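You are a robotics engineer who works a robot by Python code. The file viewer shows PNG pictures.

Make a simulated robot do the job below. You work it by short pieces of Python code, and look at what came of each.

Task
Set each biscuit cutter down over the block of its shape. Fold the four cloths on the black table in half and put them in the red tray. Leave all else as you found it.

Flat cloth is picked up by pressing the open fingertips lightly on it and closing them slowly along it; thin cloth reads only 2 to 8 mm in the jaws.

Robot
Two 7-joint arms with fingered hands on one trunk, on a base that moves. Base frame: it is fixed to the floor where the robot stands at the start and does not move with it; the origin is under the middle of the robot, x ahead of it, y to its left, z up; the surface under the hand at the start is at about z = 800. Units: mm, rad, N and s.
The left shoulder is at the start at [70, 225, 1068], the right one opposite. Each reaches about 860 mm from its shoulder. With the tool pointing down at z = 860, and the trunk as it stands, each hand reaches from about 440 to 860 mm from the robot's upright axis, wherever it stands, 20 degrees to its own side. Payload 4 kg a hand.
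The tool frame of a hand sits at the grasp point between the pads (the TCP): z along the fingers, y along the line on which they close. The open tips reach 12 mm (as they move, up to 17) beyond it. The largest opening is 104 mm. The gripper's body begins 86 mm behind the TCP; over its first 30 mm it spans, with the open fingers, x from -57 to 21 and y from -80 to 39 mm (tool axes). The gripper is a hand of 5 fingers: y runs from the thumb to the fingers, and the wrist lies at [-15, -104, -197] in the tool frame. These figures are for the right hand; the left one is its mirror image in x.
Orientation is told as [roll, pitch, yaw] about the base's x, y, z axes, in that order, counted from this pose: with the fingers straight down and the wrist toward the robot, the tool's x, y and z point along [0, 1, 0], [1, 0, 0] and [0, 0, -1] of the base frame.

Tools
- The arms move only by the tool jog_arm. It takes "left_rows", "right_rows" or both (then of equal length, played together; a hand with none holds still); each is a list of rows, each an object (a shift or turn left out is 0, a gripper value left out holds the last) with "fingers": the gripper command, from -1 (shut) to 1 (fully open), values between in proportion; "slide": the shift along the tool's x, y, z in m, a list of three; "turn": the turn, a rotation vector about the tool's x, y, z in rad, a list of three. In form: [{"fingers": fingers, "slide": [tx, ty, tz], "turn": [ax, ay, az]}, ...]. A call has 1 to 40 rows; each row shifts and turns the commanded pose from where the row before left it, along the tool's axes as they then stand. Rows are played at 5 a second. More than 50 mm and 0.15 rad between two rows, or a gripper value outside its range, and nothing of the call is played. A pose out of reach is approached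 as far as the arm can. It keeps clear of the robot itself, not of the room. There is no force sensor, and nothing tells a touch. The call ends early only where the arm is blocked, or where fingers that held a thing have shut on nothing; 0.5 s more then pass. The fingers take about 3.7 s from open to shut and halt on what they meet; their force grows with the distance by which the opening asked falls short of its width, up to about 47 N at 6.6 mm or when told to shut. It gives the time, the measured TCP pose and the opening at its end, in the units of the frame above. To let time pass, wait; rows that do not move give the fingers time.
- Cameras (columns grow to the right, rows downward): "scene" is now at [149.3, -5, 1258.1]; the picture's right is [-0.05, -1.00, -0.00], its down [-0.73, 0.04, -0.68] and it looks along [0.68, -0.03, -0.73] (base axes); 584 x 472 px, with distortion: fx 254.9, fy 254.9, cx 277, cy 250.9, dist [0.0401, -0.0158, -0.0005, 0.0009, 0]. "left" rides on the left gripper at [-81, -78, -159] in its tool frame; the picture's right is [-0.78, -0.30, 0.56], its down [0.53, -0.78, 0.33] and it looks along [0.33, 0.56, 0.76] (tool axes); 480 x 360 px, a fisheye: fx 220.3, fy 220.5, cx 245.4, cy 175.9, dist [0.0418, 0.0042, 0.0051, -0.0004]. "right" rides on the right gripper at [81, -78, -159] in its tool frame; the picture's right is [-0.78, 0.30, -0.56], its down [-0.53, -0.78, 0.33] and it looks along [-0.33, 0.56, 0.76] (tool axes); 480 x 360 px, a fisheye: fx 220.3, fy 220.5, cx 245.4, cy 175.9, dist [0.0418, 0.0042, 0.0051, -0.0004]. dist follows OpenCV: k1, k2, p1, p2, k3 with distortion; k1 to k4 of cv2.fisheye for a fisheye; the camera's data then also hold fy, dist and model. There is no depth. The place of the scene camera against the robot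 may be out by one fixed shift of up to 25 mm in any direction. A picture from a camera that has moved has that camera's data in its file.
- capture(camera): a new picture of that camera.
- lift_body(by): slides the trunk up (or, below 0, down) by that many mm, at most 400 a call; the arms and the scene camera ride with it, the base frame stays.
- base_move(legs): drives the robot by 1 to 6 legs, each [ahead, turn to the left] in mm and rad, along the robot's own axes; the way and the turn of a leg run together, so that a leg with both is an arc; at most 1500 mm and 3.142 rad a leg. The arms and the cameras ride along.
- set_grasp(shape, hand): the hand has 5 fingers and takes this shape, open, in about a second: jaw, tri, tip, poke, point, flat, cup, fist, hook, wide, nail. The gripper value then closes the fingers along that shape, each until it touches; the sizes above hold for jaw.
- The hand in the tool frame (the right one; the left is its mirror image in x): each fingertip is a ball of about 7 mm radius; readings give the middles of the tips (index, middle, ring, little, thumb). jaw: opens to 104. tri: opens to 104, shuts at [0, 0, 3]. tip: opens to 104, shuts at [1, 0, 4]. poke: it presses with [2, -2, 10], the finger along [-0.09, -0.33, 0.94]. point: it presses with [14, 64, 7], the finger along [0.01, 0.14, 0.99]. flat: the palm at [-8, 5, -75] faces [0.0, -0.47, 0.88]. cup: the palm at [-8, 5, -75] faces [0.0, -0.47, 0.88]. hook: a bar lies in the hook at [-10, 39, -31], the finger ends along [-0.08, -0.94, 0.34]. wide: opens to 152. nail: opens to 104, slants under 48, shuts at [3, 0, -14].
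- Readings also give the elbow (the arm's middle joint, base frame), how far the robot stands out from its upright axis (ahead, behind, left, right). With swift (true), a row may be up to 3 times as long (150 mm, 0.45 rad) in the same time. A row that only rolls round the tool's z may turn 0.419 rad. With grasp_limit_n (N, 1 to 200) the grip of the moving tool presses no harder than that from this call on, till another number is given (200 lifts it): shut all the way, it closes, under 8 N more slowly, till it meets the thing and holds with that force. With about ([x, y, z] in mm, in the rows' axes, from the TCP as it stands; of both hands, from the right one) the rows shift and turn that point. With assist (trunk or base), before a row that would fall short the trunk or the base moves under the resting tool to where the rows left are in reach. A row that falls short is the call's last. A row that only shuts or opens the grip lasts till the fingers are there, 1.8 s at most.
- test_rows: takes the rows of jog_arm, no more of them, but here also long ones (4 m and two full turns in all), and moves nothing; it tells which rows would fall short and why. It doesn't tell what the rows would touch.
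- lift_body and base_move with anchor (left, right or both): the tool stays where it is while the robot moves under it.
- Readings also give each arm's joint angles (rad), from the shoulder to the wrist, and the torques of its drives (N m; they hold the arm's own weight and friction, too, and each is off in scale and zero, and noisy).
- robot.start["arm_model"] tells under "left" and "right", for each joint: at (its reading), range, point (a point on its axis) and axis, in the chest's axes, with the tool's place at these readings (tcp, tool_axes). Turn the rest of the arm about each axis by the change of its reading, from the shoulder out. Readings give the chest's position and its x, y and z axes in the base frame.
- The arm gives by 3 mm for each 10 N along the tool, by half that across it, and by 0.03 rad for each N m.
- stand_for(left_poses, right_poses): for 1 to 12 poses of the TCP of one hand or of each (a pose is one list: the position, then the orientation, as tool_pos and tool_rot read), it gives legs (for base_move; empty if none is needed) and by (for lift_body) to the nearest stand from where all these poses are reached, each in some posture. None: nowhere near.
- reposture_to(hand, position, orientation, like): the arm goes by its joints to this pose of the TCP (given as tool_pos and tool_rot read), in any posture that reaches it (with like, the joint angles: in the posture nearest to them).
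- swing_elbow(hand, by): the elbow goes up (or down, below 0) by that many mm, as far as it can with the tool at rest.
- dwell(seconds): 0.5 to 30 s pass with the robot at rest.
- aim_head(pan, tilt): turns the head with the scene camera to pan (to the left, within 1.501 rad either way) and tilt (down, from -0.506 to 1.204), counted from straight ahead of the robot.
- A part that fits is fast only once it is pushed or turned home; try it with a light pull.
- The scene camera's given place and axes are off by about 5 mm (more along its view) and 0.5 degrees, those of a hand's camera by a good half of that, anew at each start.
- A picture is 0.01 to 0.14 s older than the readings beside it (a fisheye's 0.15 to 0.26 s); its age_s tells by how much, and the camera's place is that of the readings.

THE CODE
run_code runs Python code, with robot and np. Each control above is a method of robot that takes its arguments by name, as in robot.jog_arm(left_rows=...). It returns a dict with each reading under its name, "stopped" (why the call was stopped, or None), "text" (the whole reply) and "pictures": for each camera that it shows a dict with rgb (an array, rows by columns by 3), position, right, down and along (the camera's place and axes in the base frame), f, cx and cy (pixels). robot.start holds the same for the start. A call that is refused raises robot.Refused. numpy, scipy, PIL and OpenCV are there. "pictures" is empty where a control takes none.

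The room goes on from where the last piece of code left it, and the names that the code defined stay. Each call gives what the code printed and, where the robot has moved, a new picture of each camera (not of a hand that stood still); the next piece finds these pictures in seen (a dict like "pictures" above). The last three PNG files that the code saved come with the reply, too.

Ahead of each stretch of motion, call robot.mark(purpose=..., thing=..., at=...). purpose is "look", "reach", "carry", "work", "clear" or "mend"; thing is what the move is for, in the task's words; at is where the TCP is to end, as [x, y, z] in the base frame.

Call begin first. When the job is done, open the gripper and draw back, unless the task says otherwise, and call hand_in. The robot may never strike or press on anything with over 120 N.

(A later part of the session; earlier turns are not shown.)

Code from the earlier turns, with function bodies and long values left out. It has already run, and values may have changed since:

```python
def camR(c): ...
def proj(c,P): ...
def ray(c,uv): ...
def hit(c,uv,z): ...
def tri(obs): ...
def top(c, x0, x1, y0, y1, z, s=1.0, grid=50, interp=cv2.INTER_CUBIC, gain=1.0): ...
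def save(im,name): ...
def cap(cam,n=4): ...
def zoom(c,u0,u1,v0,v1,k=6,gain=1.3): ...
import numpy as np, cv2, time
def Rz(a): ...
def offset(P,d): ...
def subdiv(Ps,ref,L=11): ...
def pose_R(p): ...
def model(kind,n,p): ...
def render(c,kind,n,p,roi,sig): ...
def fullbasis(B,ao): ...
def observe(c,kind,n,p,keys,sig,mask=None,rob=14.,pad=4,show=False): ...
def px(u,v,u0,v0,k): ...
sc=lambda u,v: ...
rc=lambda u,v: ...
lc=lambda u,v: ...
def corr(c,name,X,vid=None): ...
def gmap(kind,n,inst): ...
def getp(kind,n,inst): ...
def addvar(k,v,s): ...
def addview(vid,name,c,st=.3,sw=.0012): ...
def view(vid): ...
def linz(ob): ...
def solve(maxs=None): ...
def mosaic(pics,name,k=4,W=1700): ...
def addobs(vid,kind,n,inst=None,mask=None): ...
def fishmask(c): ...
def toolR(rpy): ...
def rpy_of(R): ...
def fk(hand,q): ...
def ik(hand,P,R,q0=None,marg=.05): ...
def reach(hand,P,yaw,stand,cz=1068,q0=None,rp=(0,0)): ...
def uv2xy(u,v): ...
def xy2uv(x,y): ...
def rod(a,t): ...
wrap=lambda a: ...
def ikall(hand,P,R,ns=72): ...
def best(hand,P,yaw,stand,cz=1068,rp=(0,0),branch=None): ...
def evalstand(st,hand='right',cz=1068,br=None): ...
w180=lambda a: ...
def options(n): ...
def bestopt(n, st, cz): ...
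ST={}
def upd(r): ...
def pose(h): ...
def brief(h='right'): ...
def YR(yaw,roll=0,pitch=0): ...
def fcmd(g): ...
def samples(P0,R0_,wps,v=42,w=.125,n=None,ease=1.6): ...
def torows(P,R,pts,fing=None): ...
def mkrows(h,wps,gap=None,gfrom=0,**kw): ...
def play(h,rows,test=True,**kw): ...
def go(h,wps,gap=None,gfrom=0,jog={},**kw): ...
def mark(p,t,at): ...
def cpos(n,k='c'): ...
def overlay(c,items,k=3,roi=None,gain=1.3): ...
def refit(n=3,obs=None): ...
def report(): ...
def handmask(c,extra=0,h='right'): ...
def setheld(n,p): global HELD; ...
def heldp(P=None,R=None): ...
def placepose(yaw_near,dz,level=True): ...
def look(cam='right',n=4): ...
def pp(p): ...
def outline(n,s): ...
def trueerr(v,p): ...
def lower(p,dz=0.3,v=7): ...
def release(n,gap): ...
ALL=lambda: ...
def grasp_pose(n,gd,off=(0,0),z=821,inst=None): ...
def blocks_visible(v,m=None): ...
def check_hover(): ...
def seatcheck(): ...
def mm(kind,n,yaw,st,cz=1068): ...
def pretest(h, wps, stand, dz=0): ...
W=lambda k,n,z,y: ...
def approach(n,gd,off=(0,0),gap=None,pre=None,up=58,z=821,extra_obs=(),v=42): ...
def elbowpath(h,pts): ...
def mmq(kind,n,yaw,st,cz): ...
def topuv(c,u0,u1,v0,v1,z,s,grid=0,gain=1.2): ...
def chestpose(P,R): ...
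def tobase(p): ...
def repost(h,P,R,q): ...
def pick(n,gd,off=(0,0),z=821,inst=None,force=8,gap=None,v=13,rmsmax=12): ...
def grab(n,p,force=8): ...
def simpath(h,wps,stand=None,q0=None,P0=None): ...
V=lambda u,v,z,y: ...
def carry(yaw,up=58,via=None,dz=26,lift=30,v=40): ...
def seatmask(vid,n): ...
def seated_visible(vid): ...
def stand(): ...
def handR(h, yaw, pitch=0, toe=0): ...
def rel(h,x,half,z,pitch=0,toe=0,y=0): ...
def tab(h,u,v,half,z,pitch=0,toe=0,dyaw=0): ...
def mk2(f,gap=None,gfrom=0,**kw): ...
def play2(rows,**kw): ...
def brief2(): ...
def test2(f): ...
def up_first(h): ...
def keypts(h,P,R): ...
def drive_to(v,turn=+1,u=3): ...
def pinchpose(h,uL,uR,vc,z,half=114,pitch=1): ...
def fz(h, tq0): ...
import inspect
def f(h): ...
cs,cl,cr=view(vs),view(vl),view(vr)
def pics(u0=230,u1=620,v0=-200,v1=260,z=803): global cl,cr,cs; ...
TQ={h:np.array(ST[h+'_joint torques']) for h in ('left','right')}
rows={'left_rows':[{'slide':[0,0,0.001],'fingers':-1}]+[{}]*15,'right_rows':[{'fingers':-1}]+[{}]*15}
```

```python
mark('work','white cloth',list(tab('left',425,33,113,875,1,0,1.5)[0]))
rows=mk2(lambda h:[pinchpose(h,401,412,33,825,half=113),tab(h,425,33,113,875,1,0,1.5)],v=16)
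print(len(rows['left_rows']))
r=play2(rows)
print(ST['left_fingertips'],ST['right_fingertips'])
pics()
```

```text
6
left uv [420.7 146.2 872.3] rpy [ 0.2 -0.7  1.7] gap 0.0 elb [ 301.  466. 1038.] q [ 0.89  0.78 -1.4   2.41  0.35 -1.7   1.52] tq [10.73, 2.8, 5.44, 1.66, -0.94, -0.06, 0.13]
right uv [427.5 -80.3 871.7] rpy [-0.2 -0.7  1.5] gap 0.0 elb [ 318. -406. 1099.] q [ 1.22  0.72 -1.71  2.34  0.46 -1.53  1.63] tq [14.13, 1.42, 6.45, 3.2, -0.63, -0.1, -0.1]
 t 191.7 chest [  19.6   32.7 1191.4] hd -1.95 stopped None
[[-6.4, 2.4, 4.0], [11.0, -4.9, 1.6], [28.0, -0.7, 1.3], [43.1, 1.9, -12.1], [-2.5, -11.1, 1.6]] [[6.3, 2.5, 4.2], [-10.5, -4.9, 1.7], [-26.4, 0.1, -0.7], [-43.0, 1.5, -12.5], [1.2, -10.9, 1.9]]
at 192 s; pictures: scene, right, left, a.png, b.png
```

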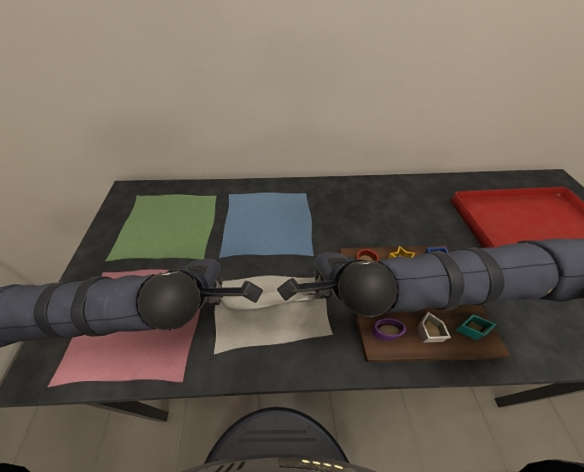

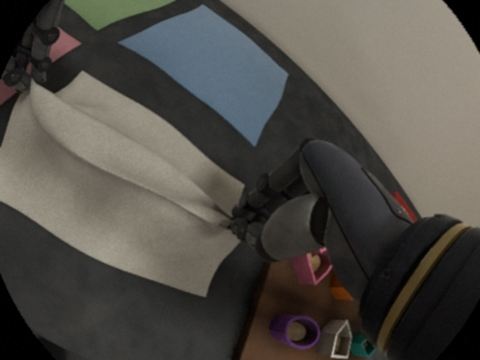

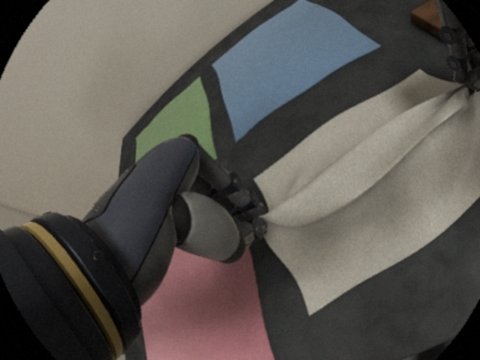

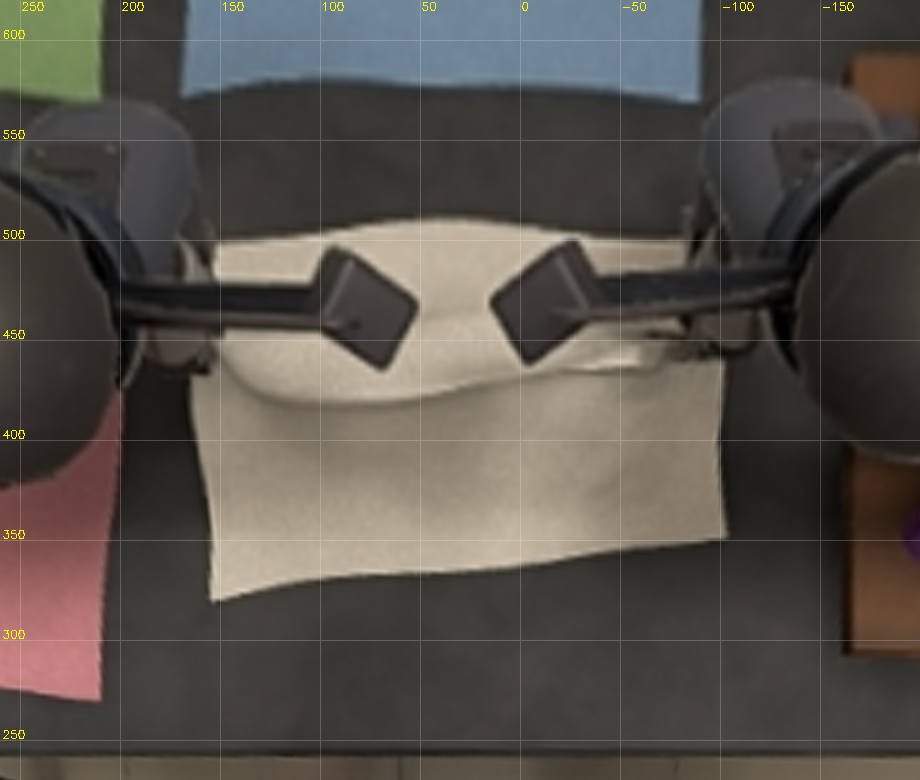

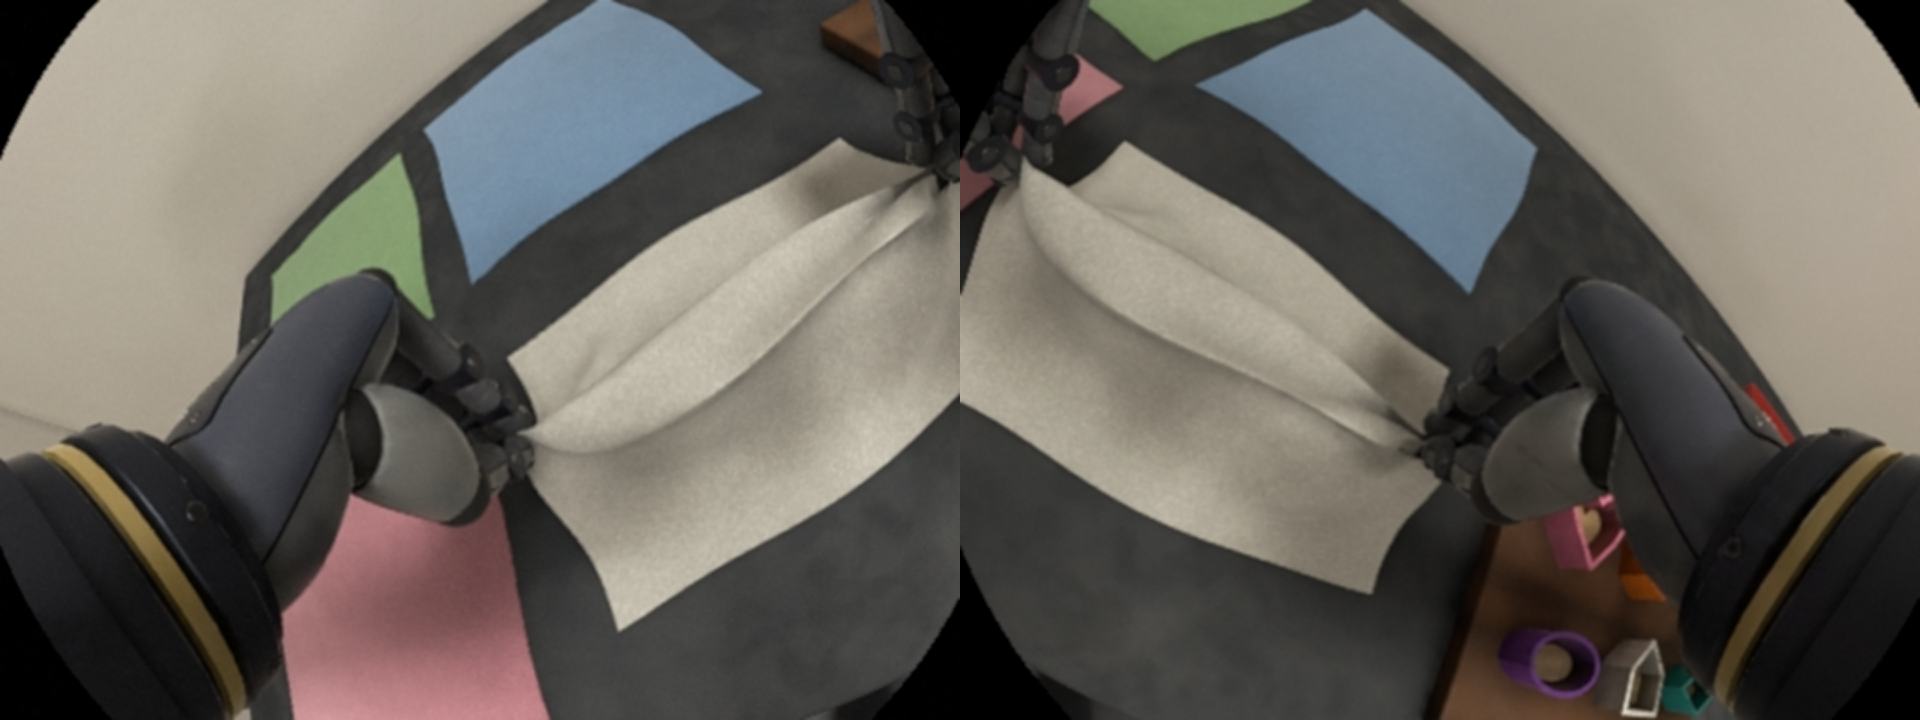

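```python
mark('work','white cloth',list(rel('left',505,116,1010,3)[0]))
rows=mk2(lambda h:[tab(h,468,33,115,945,2,0,0),rel(h,505,116,1010,3)],v=24)
print(len(rows['left_rows']))
r=play2(rows)
print(ST['left_fingertips'],ST['right_fingertips'])
pics()
save(zoom(cs,170,390,160,340,5,1.1),'a')
```

```text
9
left uv [ 528.2  131.1 1009.4] rpy [-0.1 -2.9 -2.3] gap 0.0 elb [ 357.  443. 1112.] q [ 1.24  0.69 -1.16  2.17  0.77 -1.69  1.25] tq [14.61, 1.78, 6.71, -0.91, -1.05, 0.1, -0.01]
right uv [ 520.4 -100.4 1009.7] rpy [ 0.3 -2.9 -1.8] gap 0.0 elb [ 330. -413. 1173.] q [ 1.49  0.75 -1.44  2.17  0.87 -1.54  1.4 ] tq [15.83, 1.11, 7.43, 0.63, -0.81, -0.15, -0.08]
 t 194.0 chest [  19.6   32.8 1192. ] hd -1.95 stopped None
[[-6.4, 2.4, 4.0], [11.0, -4.9, 1.6], [28.0, -0.7, 1.3], [43.1, 1.9, -12.1], [-2.5, -11.1, 1.6]] [[7.0, 2.3, 3.9], [-10.5, -4.9, 1.7], [-26.4, 0.1, -0.7], [-43.0, 1.5, -12.5], [1.2, -10.9, 1.9]]
at 196 s; pictures: scene, right, left, b.png, a.png
```

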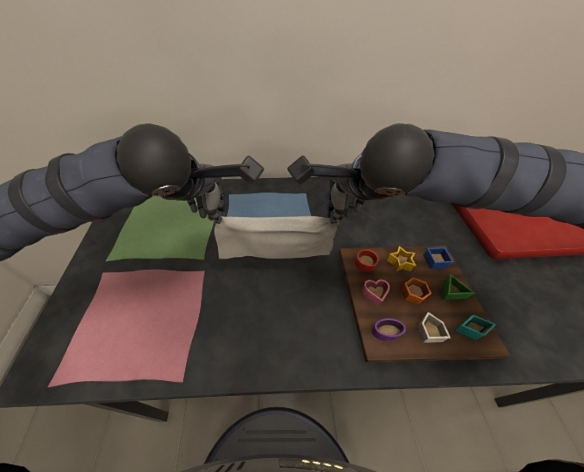

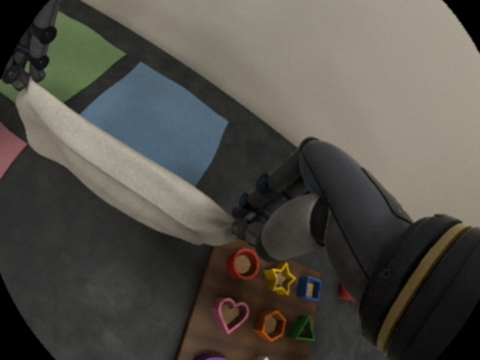

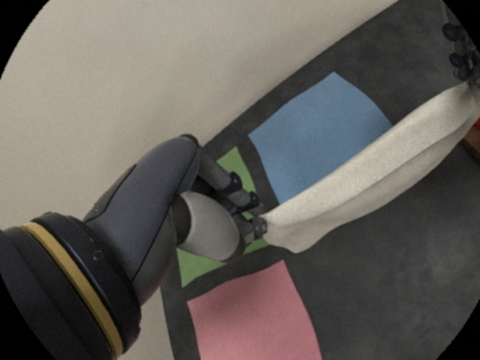

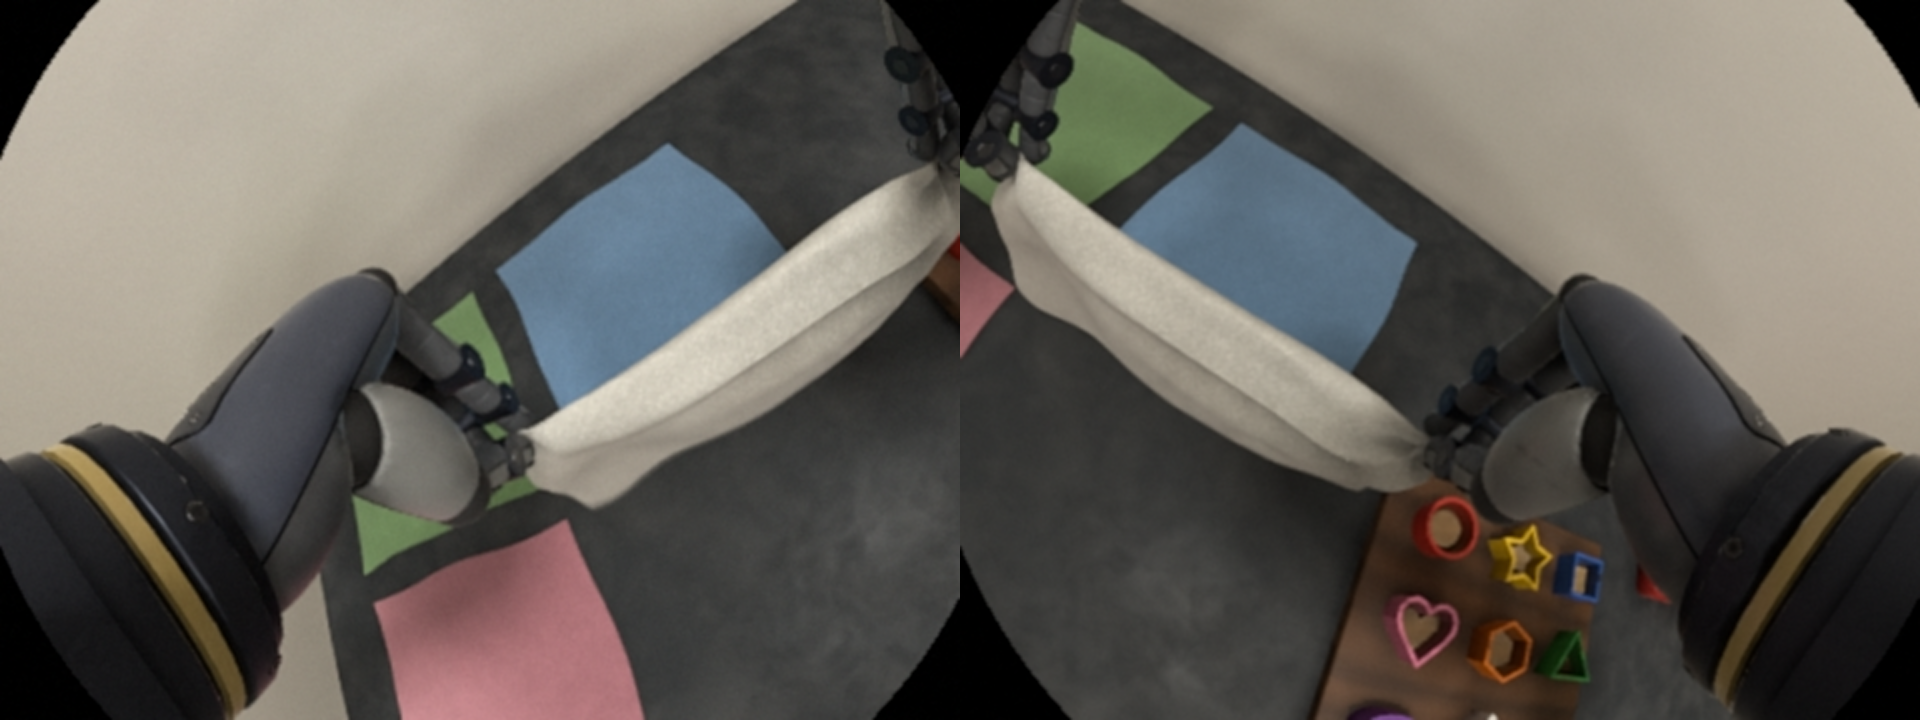

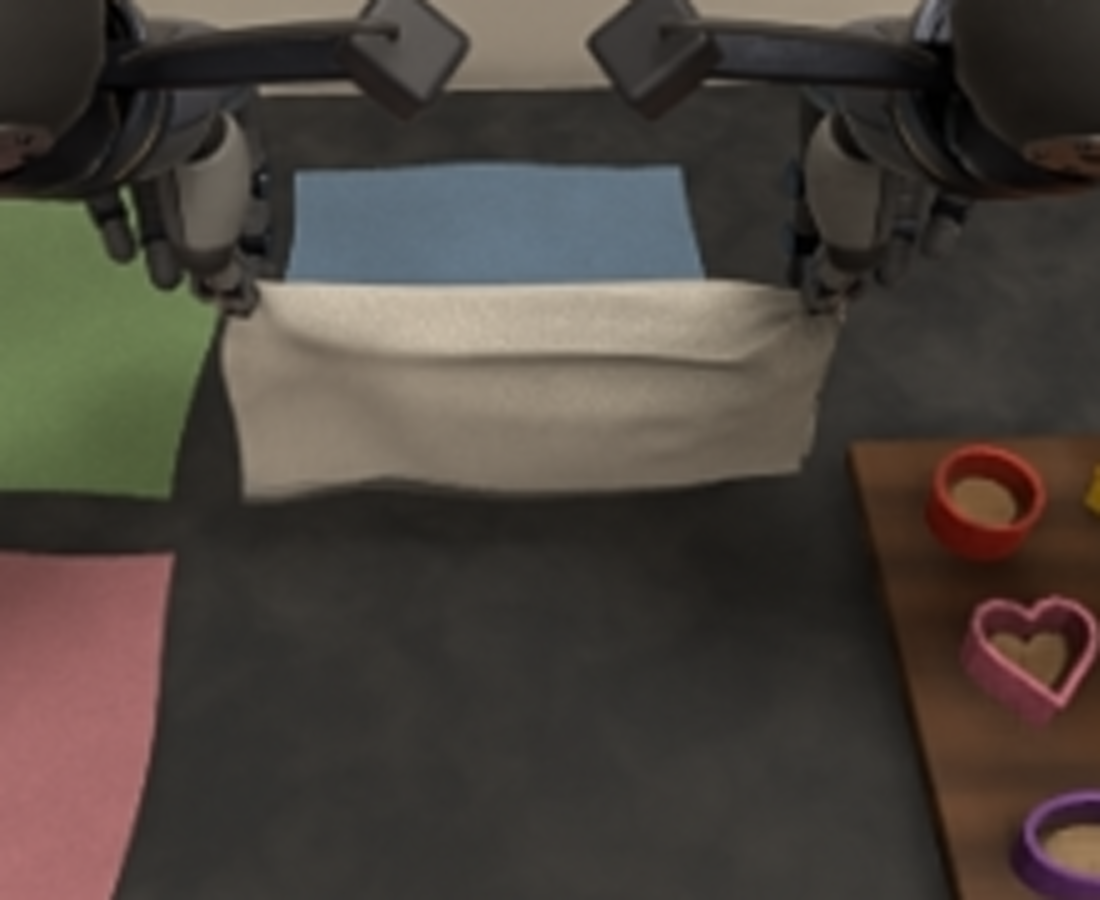

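```python
legs=drive_to(-737,turn=-1,u=10); print(legs)
mark('carry','white cloth',list(tab('left',515,-737,116,1010)[0]))
r=robot.base_move(legs=legs); upd(r); brief2()
cs,cl,cr=view(look('scene')),view(look('left')),view(look('right'))
save(topuv(cs,450,900,-1000,-480,805,2.0,grid=50),'a')
save(np.hstack([topuv(cl,500,850,-960,-510,805,2.0,grid=50),topuv(cr,500,850,-960,-510,805,2.0,grid=50)]),'b')
```

```text
[[0, -1.549290951926437], [769.8876532182804, 0], [0, 1.5832979880604372]]
left uv [ 497.8 -664.5 1009.2] rpy [-0.2 -2.9 -4.8] gap 0.0 elb [ 340. -345. 1112.] q [ 1.23  0.7  -1.16  2.17  0.77 -1.69  1.25] tq [13.91, 2.45, 7.25, -1.06, -0.81, 0.06, 0.02]
right uv [ 479.9 -895.4 1009.6] rpy [ 0.2 -2.9 -4.3] gap 0.0 elb [  276. -1199.  1173.] q [ 1.48  0.74 -1.44  2.17  0.87 -1.54  1.4 ] tq [15.61, 2.18, 7.4, 0.82, -0.74, -0.14, -0.16]
 t 207.3 chest [ -14.6 -741.3 1191.9] hd -4.38 stopped None
at 208 s; pictures: scene, right, left, a.png, b.png
```

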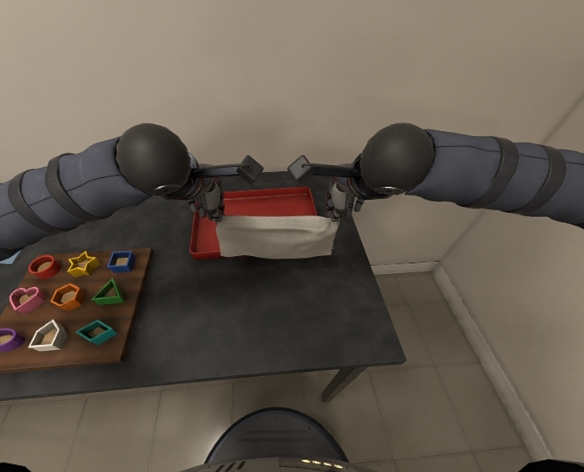

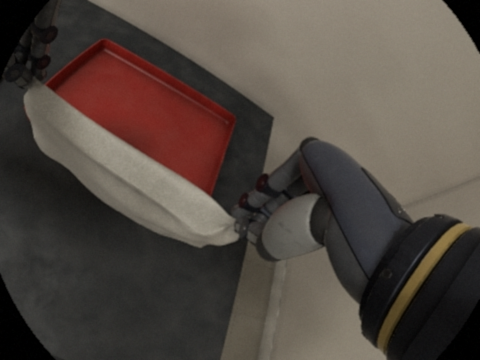

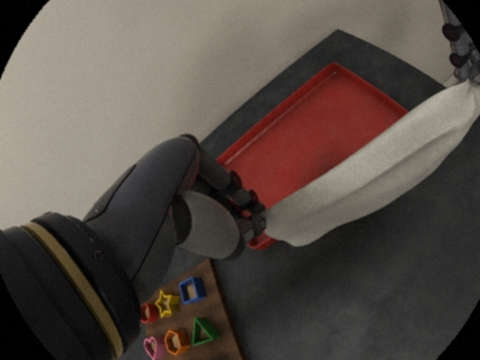

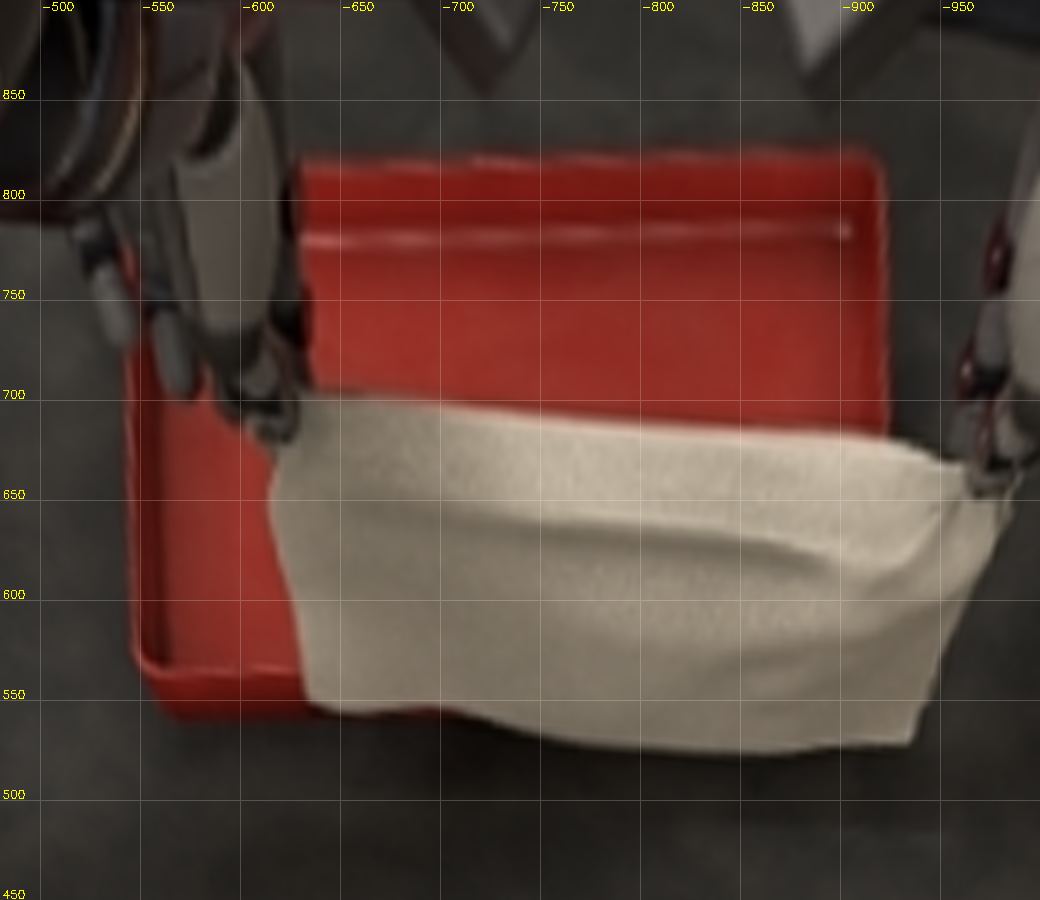

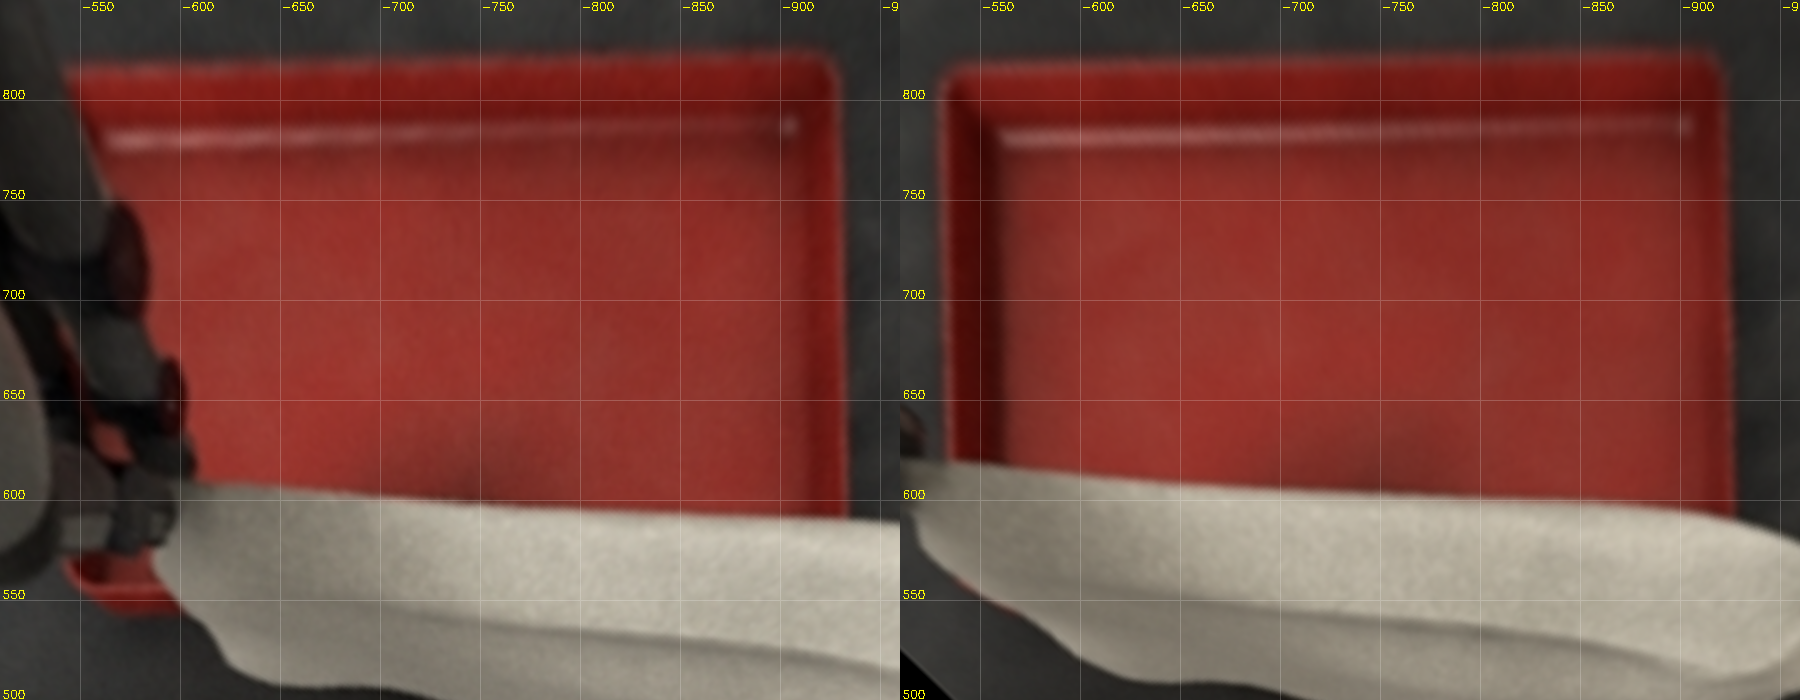

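```python
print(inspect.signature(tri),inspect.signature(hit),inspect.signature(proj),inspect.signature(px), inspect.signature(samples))
save(zoom(cs,200,360,200,275,8,1.2),'a')
save(np.hstack([zoom(cl,240,480,70,270,4,1.3),zoom(cr,0,250,70,270,4,1.3)]),'b')
```

```text
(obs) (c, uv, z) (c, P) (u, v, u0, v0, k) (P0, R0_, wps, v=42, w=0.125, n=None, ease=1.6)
at 208 s; pictures: a.png, b.png
```

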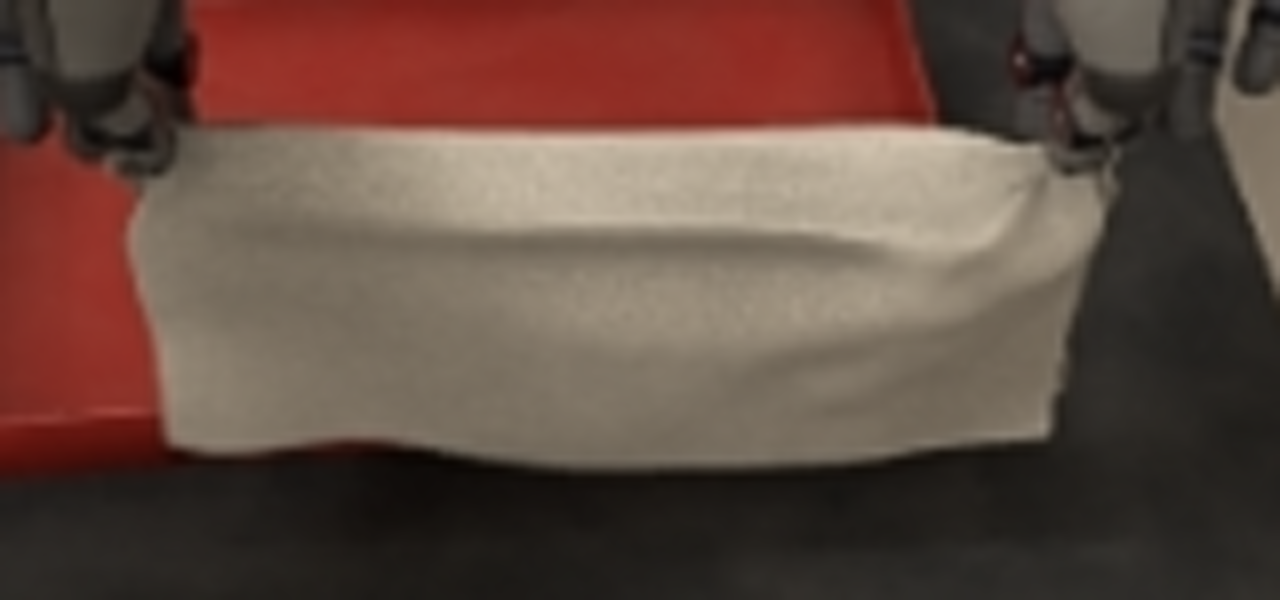

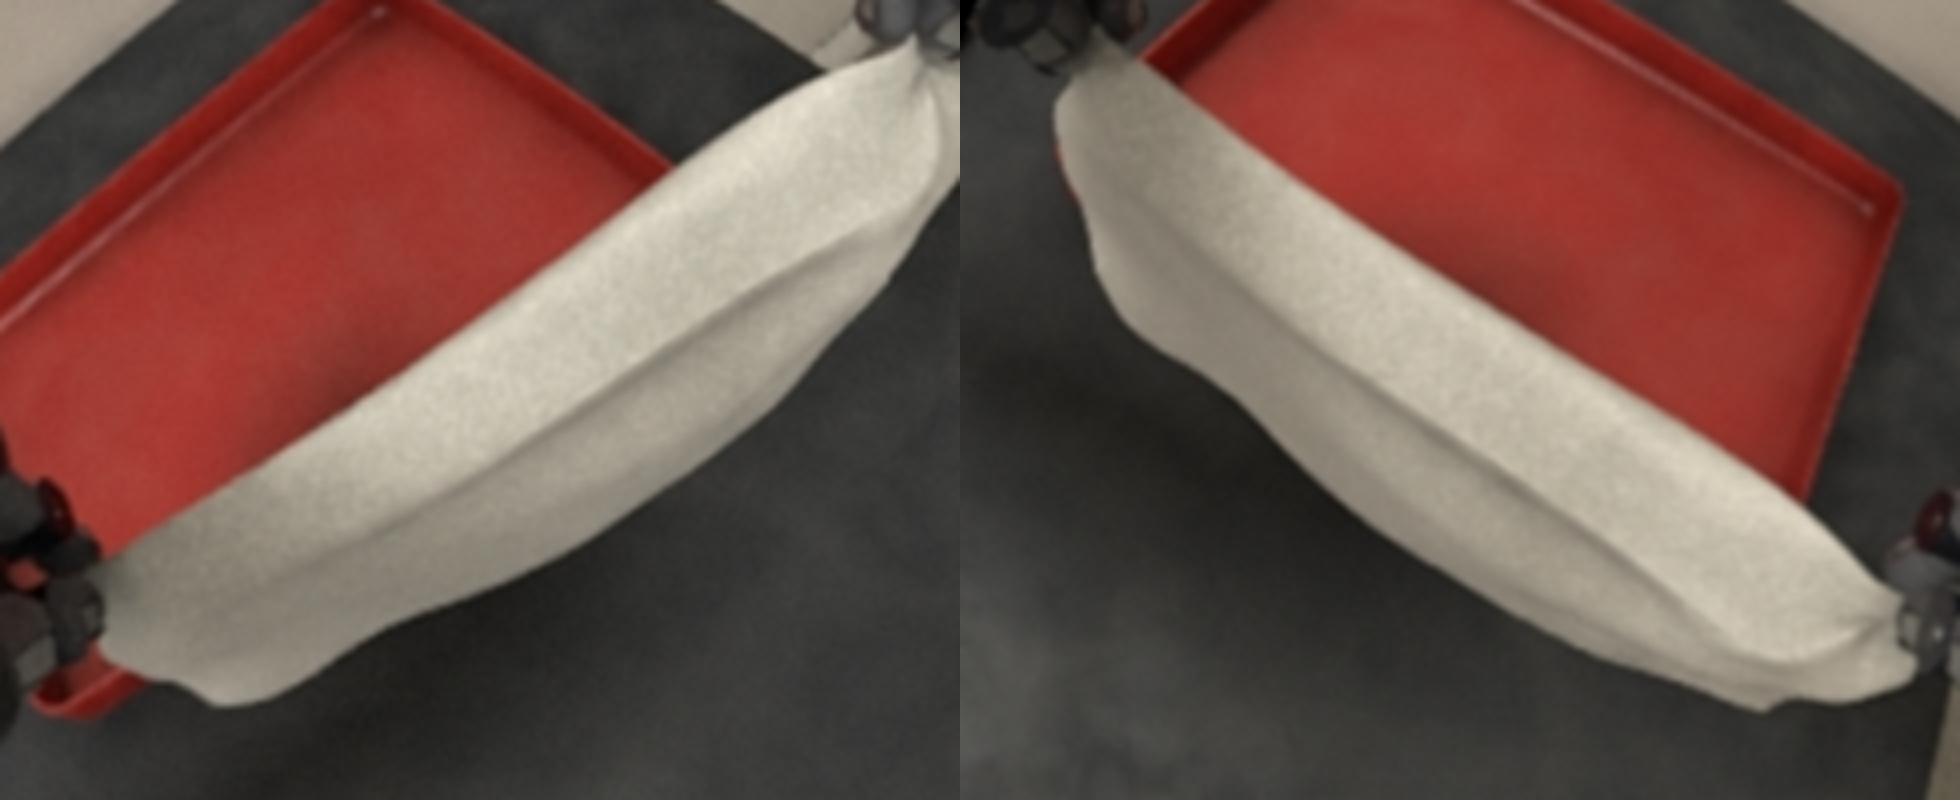

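```python
def T3(obs):
    o=tri(obs); P=np.array(o[0] if isinstance(o,tuple) else o); return np.round([*xy2uv(*P[:2]),P[2]],1), (o[1] if isinstance(o,tuple) else None)
print(T3([(cs,px(170,445,200,200,8)),(cl,px(215,705,240,70,4)),(cr,px(1125-960,322,0,70,4))]))
print(T3([(cs,px(1050,438,200,200,8)),(cl,px(888,278,240,70,4)),(cr,px(1762-960,710,0,70,4))]))
print(ST['left_fingertips'],ST['right_fingertips'])
VT,DY=-737,1.4
def lay1(h,u0=775,z0=950,hf=116): return [tab(h,680,VT,hf,1005,10,0,DY),tab(h,u0,VT,hf,z0,15,0,DY)]
def lay2(h,u0=775,hf=116,zb=0): return [tab(h,u0-22,VT,hf,915+zb,17,0,DY),tab(h,u0-85,VT,hf,858+zb,22,0,DY),tab(h,u0-135,VT,hf,826+zb,25,0,DY)]
print(test2(lambda h:lay1(h)+lay2(h)))
```

```text
(array([ 496. , -649.4,  869.1]), [array([0.5, 1.4]), array([ 3.6, -0.6]), array([-1.8, -5.7])])
(array([ 470.1, -909.7,  885.3]), [array([ 0.2, -0.2]), array([-0.3,  0.4]), array([-0. ,  0.3])])
[[-6.3, 4.1, 5.2], [11.0, -4.9, 1.6], [28.0, -0.7, 1.3], [43.1, 1.9, -12.1], [-3.4, -8.3, 1.1]] [[6.6, 1.2, 3.8], [-12.6, -2.6, 2.2], [-26.4, 0.1, -0.7], [-43.0, 1.5, -12.5], [0.4, -7.0, 1.3]]
every row is in reach
at 208 s; pictures: scene
```

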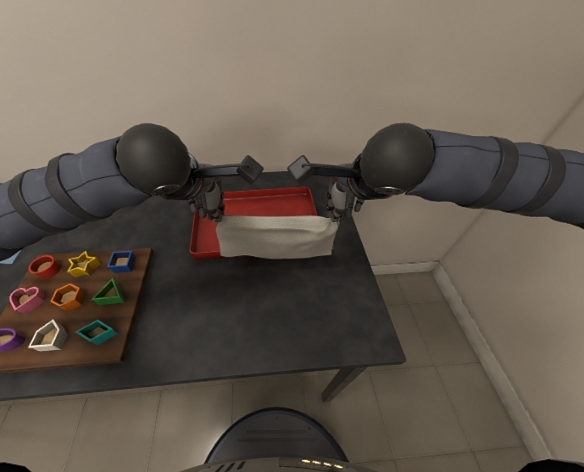

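```python
def layall(h,u0=775,hf=116,zb=0,back=143,zend=827):
    return [tab(h,670,VT,hf,1005,10,0,DY),tab(h,u0-12,VT,hf,975+zb,14,0,DY),tab(h,u0,VT,hf,952+zb,15,0,DY)]
def laydown(h,u0=775,hf=116,zb=0,back=143,zend=827):
    return [tab(h,u0-24,VT,hf,928+zb,17,0,DY),tab(h,u0-86,VT,hf,868+zb,22,0,DY),tab(h,u0-back,VT,hf,zend+zb,25,0,DY)]
mark('carry','white cloth',list(laydown('left')[-1][0]))
def chain2(segs):
    # segs: list of (f, kwargs); rows played on from each other without a stop
    out={'left_rows':[],'right_rows':[]}
    for h in ('left','right'):
        P,R=pose(h)
        for f,kw in segs:
            n=kw.get('n')
            w=f(h); pts=samples(P,R,w,n=n)
            rr=torows(P,R,pts)
            if 'gap' in kw: rr[kw.get('gfrom',0)]['fingers']=fcmd(kw['gap'])
            out[h+'_rows']+=rr; P,R=w[-1]
    return out
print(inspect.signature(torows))
rows=chain2([(layall,dict(n=11)),(laydown,dict(n=12))])
print([ (round(np.linalg.norm(x['slide'])*1000)) for x in rows['left_rows']],[ (round(np.linalg.norm(x['slide'])*1000)) for x in rows['right_rows']])
```

```text
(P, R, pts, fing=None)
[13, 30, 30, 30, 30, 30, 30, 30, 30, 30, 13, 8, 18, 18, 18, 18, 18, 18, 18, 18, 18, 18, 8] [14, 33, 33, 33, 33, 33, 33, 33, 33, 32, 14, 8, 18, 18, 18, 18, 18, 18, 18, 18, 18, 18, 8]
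at 208 s; pictures: none, as the robot has not moved
```

```python
r=play2(rows)
def pics(u0=500,u1=850,v0=-960,v1=-510,z=807):
    global cs,cl,cr
    cs,cl,cr=view(look('scene')),view(look('left')),view(look('right'))
    save(topuv(cs,u0,u1,v0,v1,z,2.0,grid=50),'a')
    save(np.hstack([zoom(cl,0,480,0,360,2,1.15),zoom(cr,0,480,0,360,2,1.15)]),'b')
    save(np.hstack([topuv(cl,u0,u1,v0,v1,z,2.0,grid=50),topuv(cr,u0,u1,v0,v1,z,2.0,grid=50)]),'c')
pics()
```

```text
left uv [ 628.8 -621.9  827. ] rpy [ -0.2 -24.8   1.3] gap 0.0 elb [ 288. -350. 1011.] q [ 0.82  0.66 -1.28  1.7  -0.11 -1.09  1.44] tq [14.43, 3.4, 7.11, 1.88, -0.93, -0.1, -0.01]
right uv [ 634.3 -853.4  827.2] rpy [  0.1 -24.7   1.2] gap 0.0 elb [  289. -1122.  1040.] q [ 1.04  0.47 -1.55  1.53 -0.02 -0.98  1.51] tq [18.38, 1.41, 7.31, 2.75, -0.71, -0.17, -0.16]
 t 212.8 chest [ -14.7 -741.5 1192.3] hd -4.43 stopped None
at 213 s; pictures: scene, right, left, a.png, b.png, c.png
```

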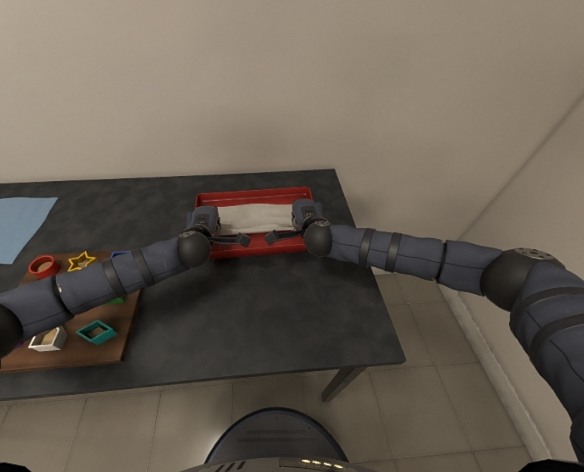

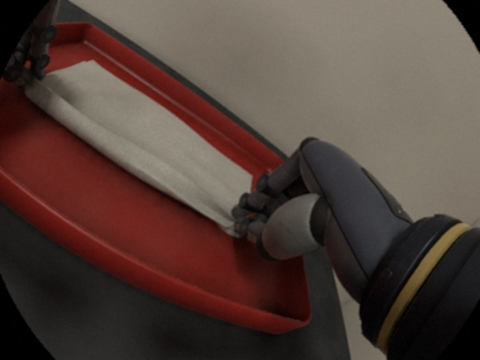

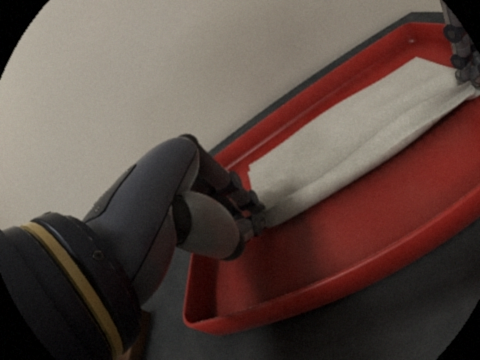

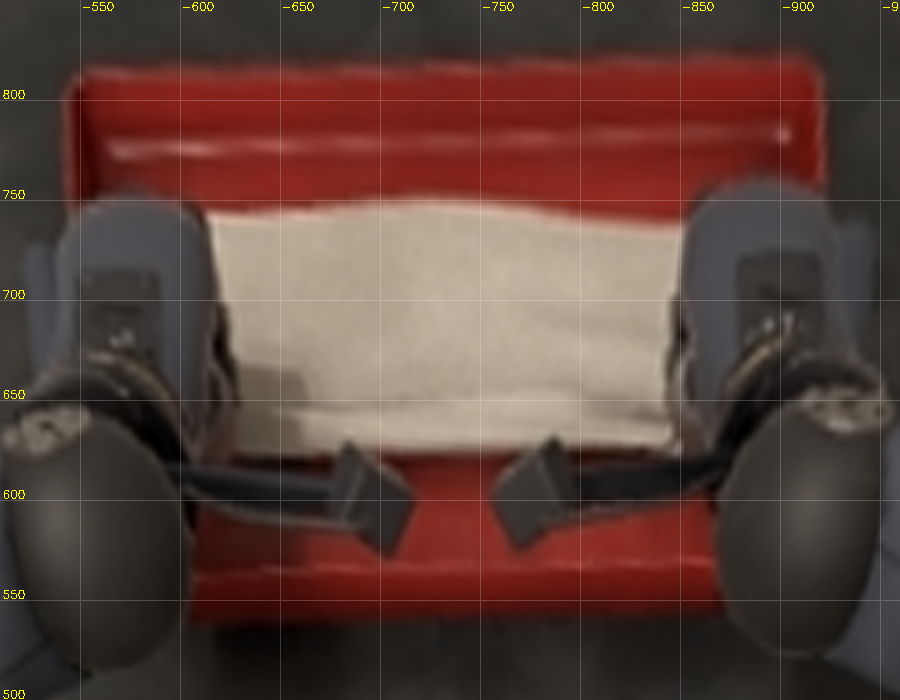

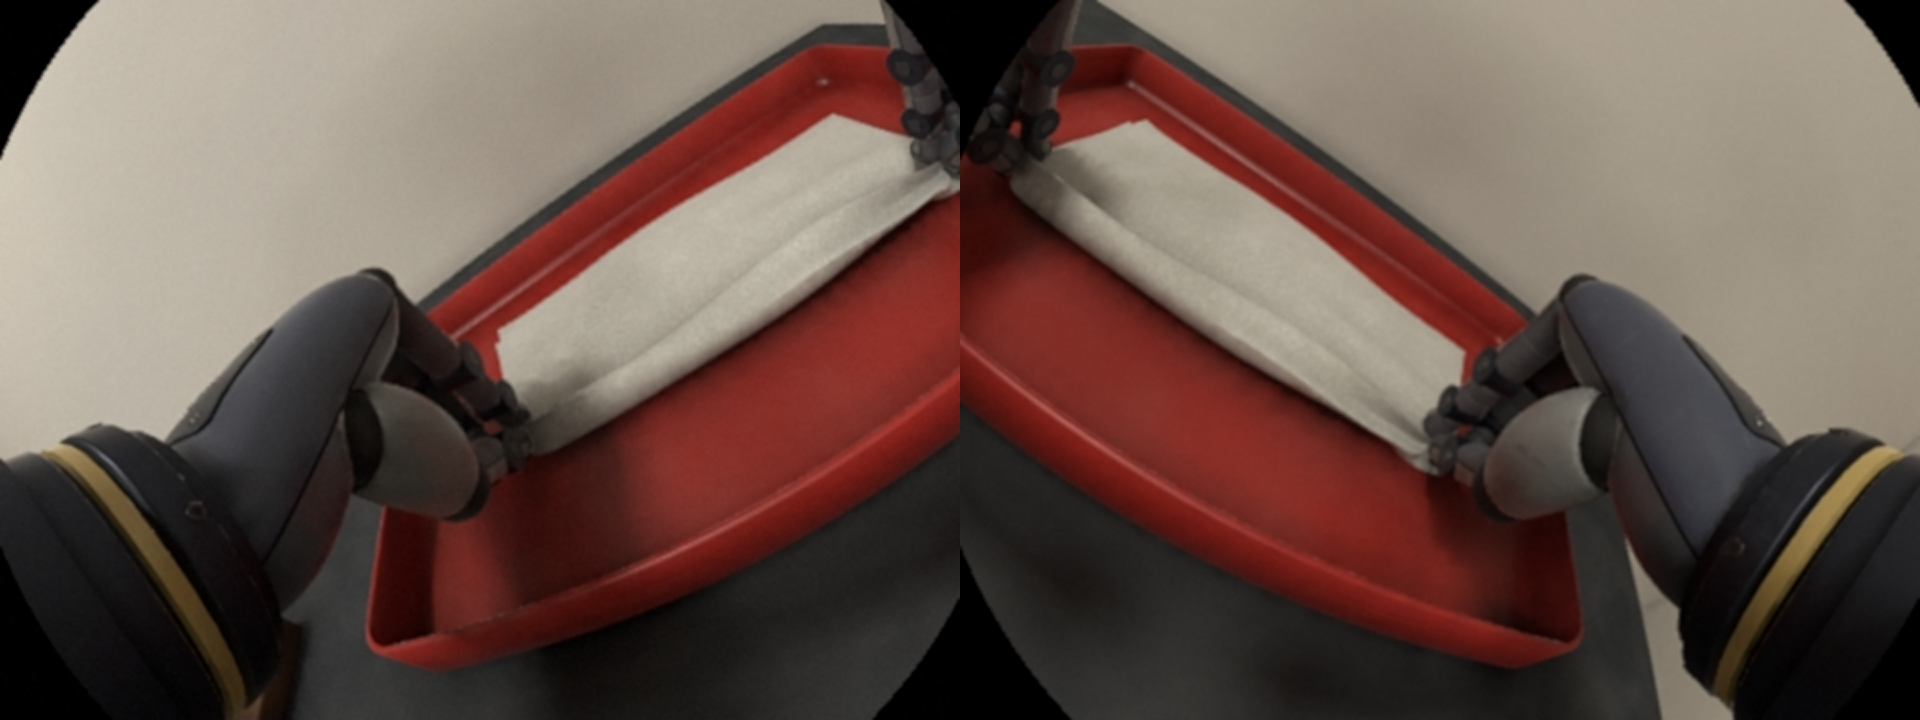

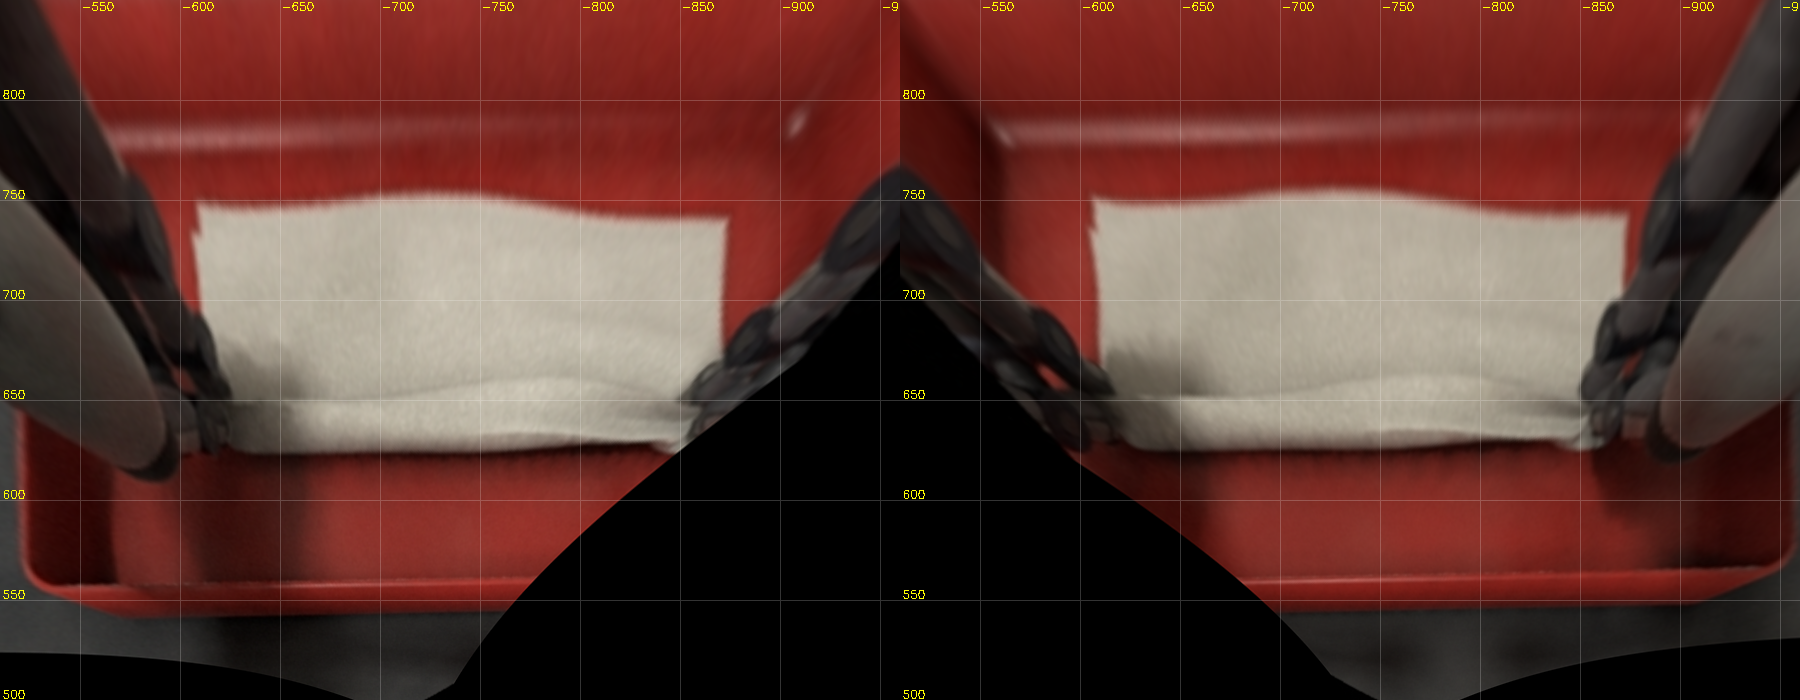

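```python
def release(name,uend,zend,nxt,gap2=66):
    mark('clear',name,list(nxt('left')[0]))
    a=lambda h:[tab(h,uend-8,VT,116,zend+3,25,0,DY)]
    b=lambda h:[tab(h,uend-12,VT,117,zend+35,20,0,DY),nxt(h)]
    rows=chain2([(a,dict(n=6,gap=30)),(b,dict(n=6,gap=gap2,gfrom=2))])
    return play2(rows)
r=release('white cloth',632,827,lambda h:rel(h,600,114,930,5))
pics()
```

```text
left uv [ 592.  -674.4  929.9] rpy [ 0.4 -5.2 -4.3] gap 66.2 elb [ 341. -374. 1069.] q [ 1.1   0.59 -1.2   1.82  0.55 -1.42  1.11] tq [15.85, 2.21, 7.36, 0.64, -0.91, 0.43, 0.13]
right uv [ 574.7 -900.6  930.5] rpy [ 0.  -5.2 -4.3] gap 64.9 elb [  290. -1172.  1119.] q [ 1.3   0.64 -1.45  1.82  0.66 -1.31  1.25] tq [18.45, 1.17, 7.86, 1.96, -0.64, 0.05, -0.06]
 t 216.3 chest [ -14.6 -741.4 1191.2] hd -4.43 stopped None
at 216 s; pictures: scene, right, left, a.png, b.png, c.png
```

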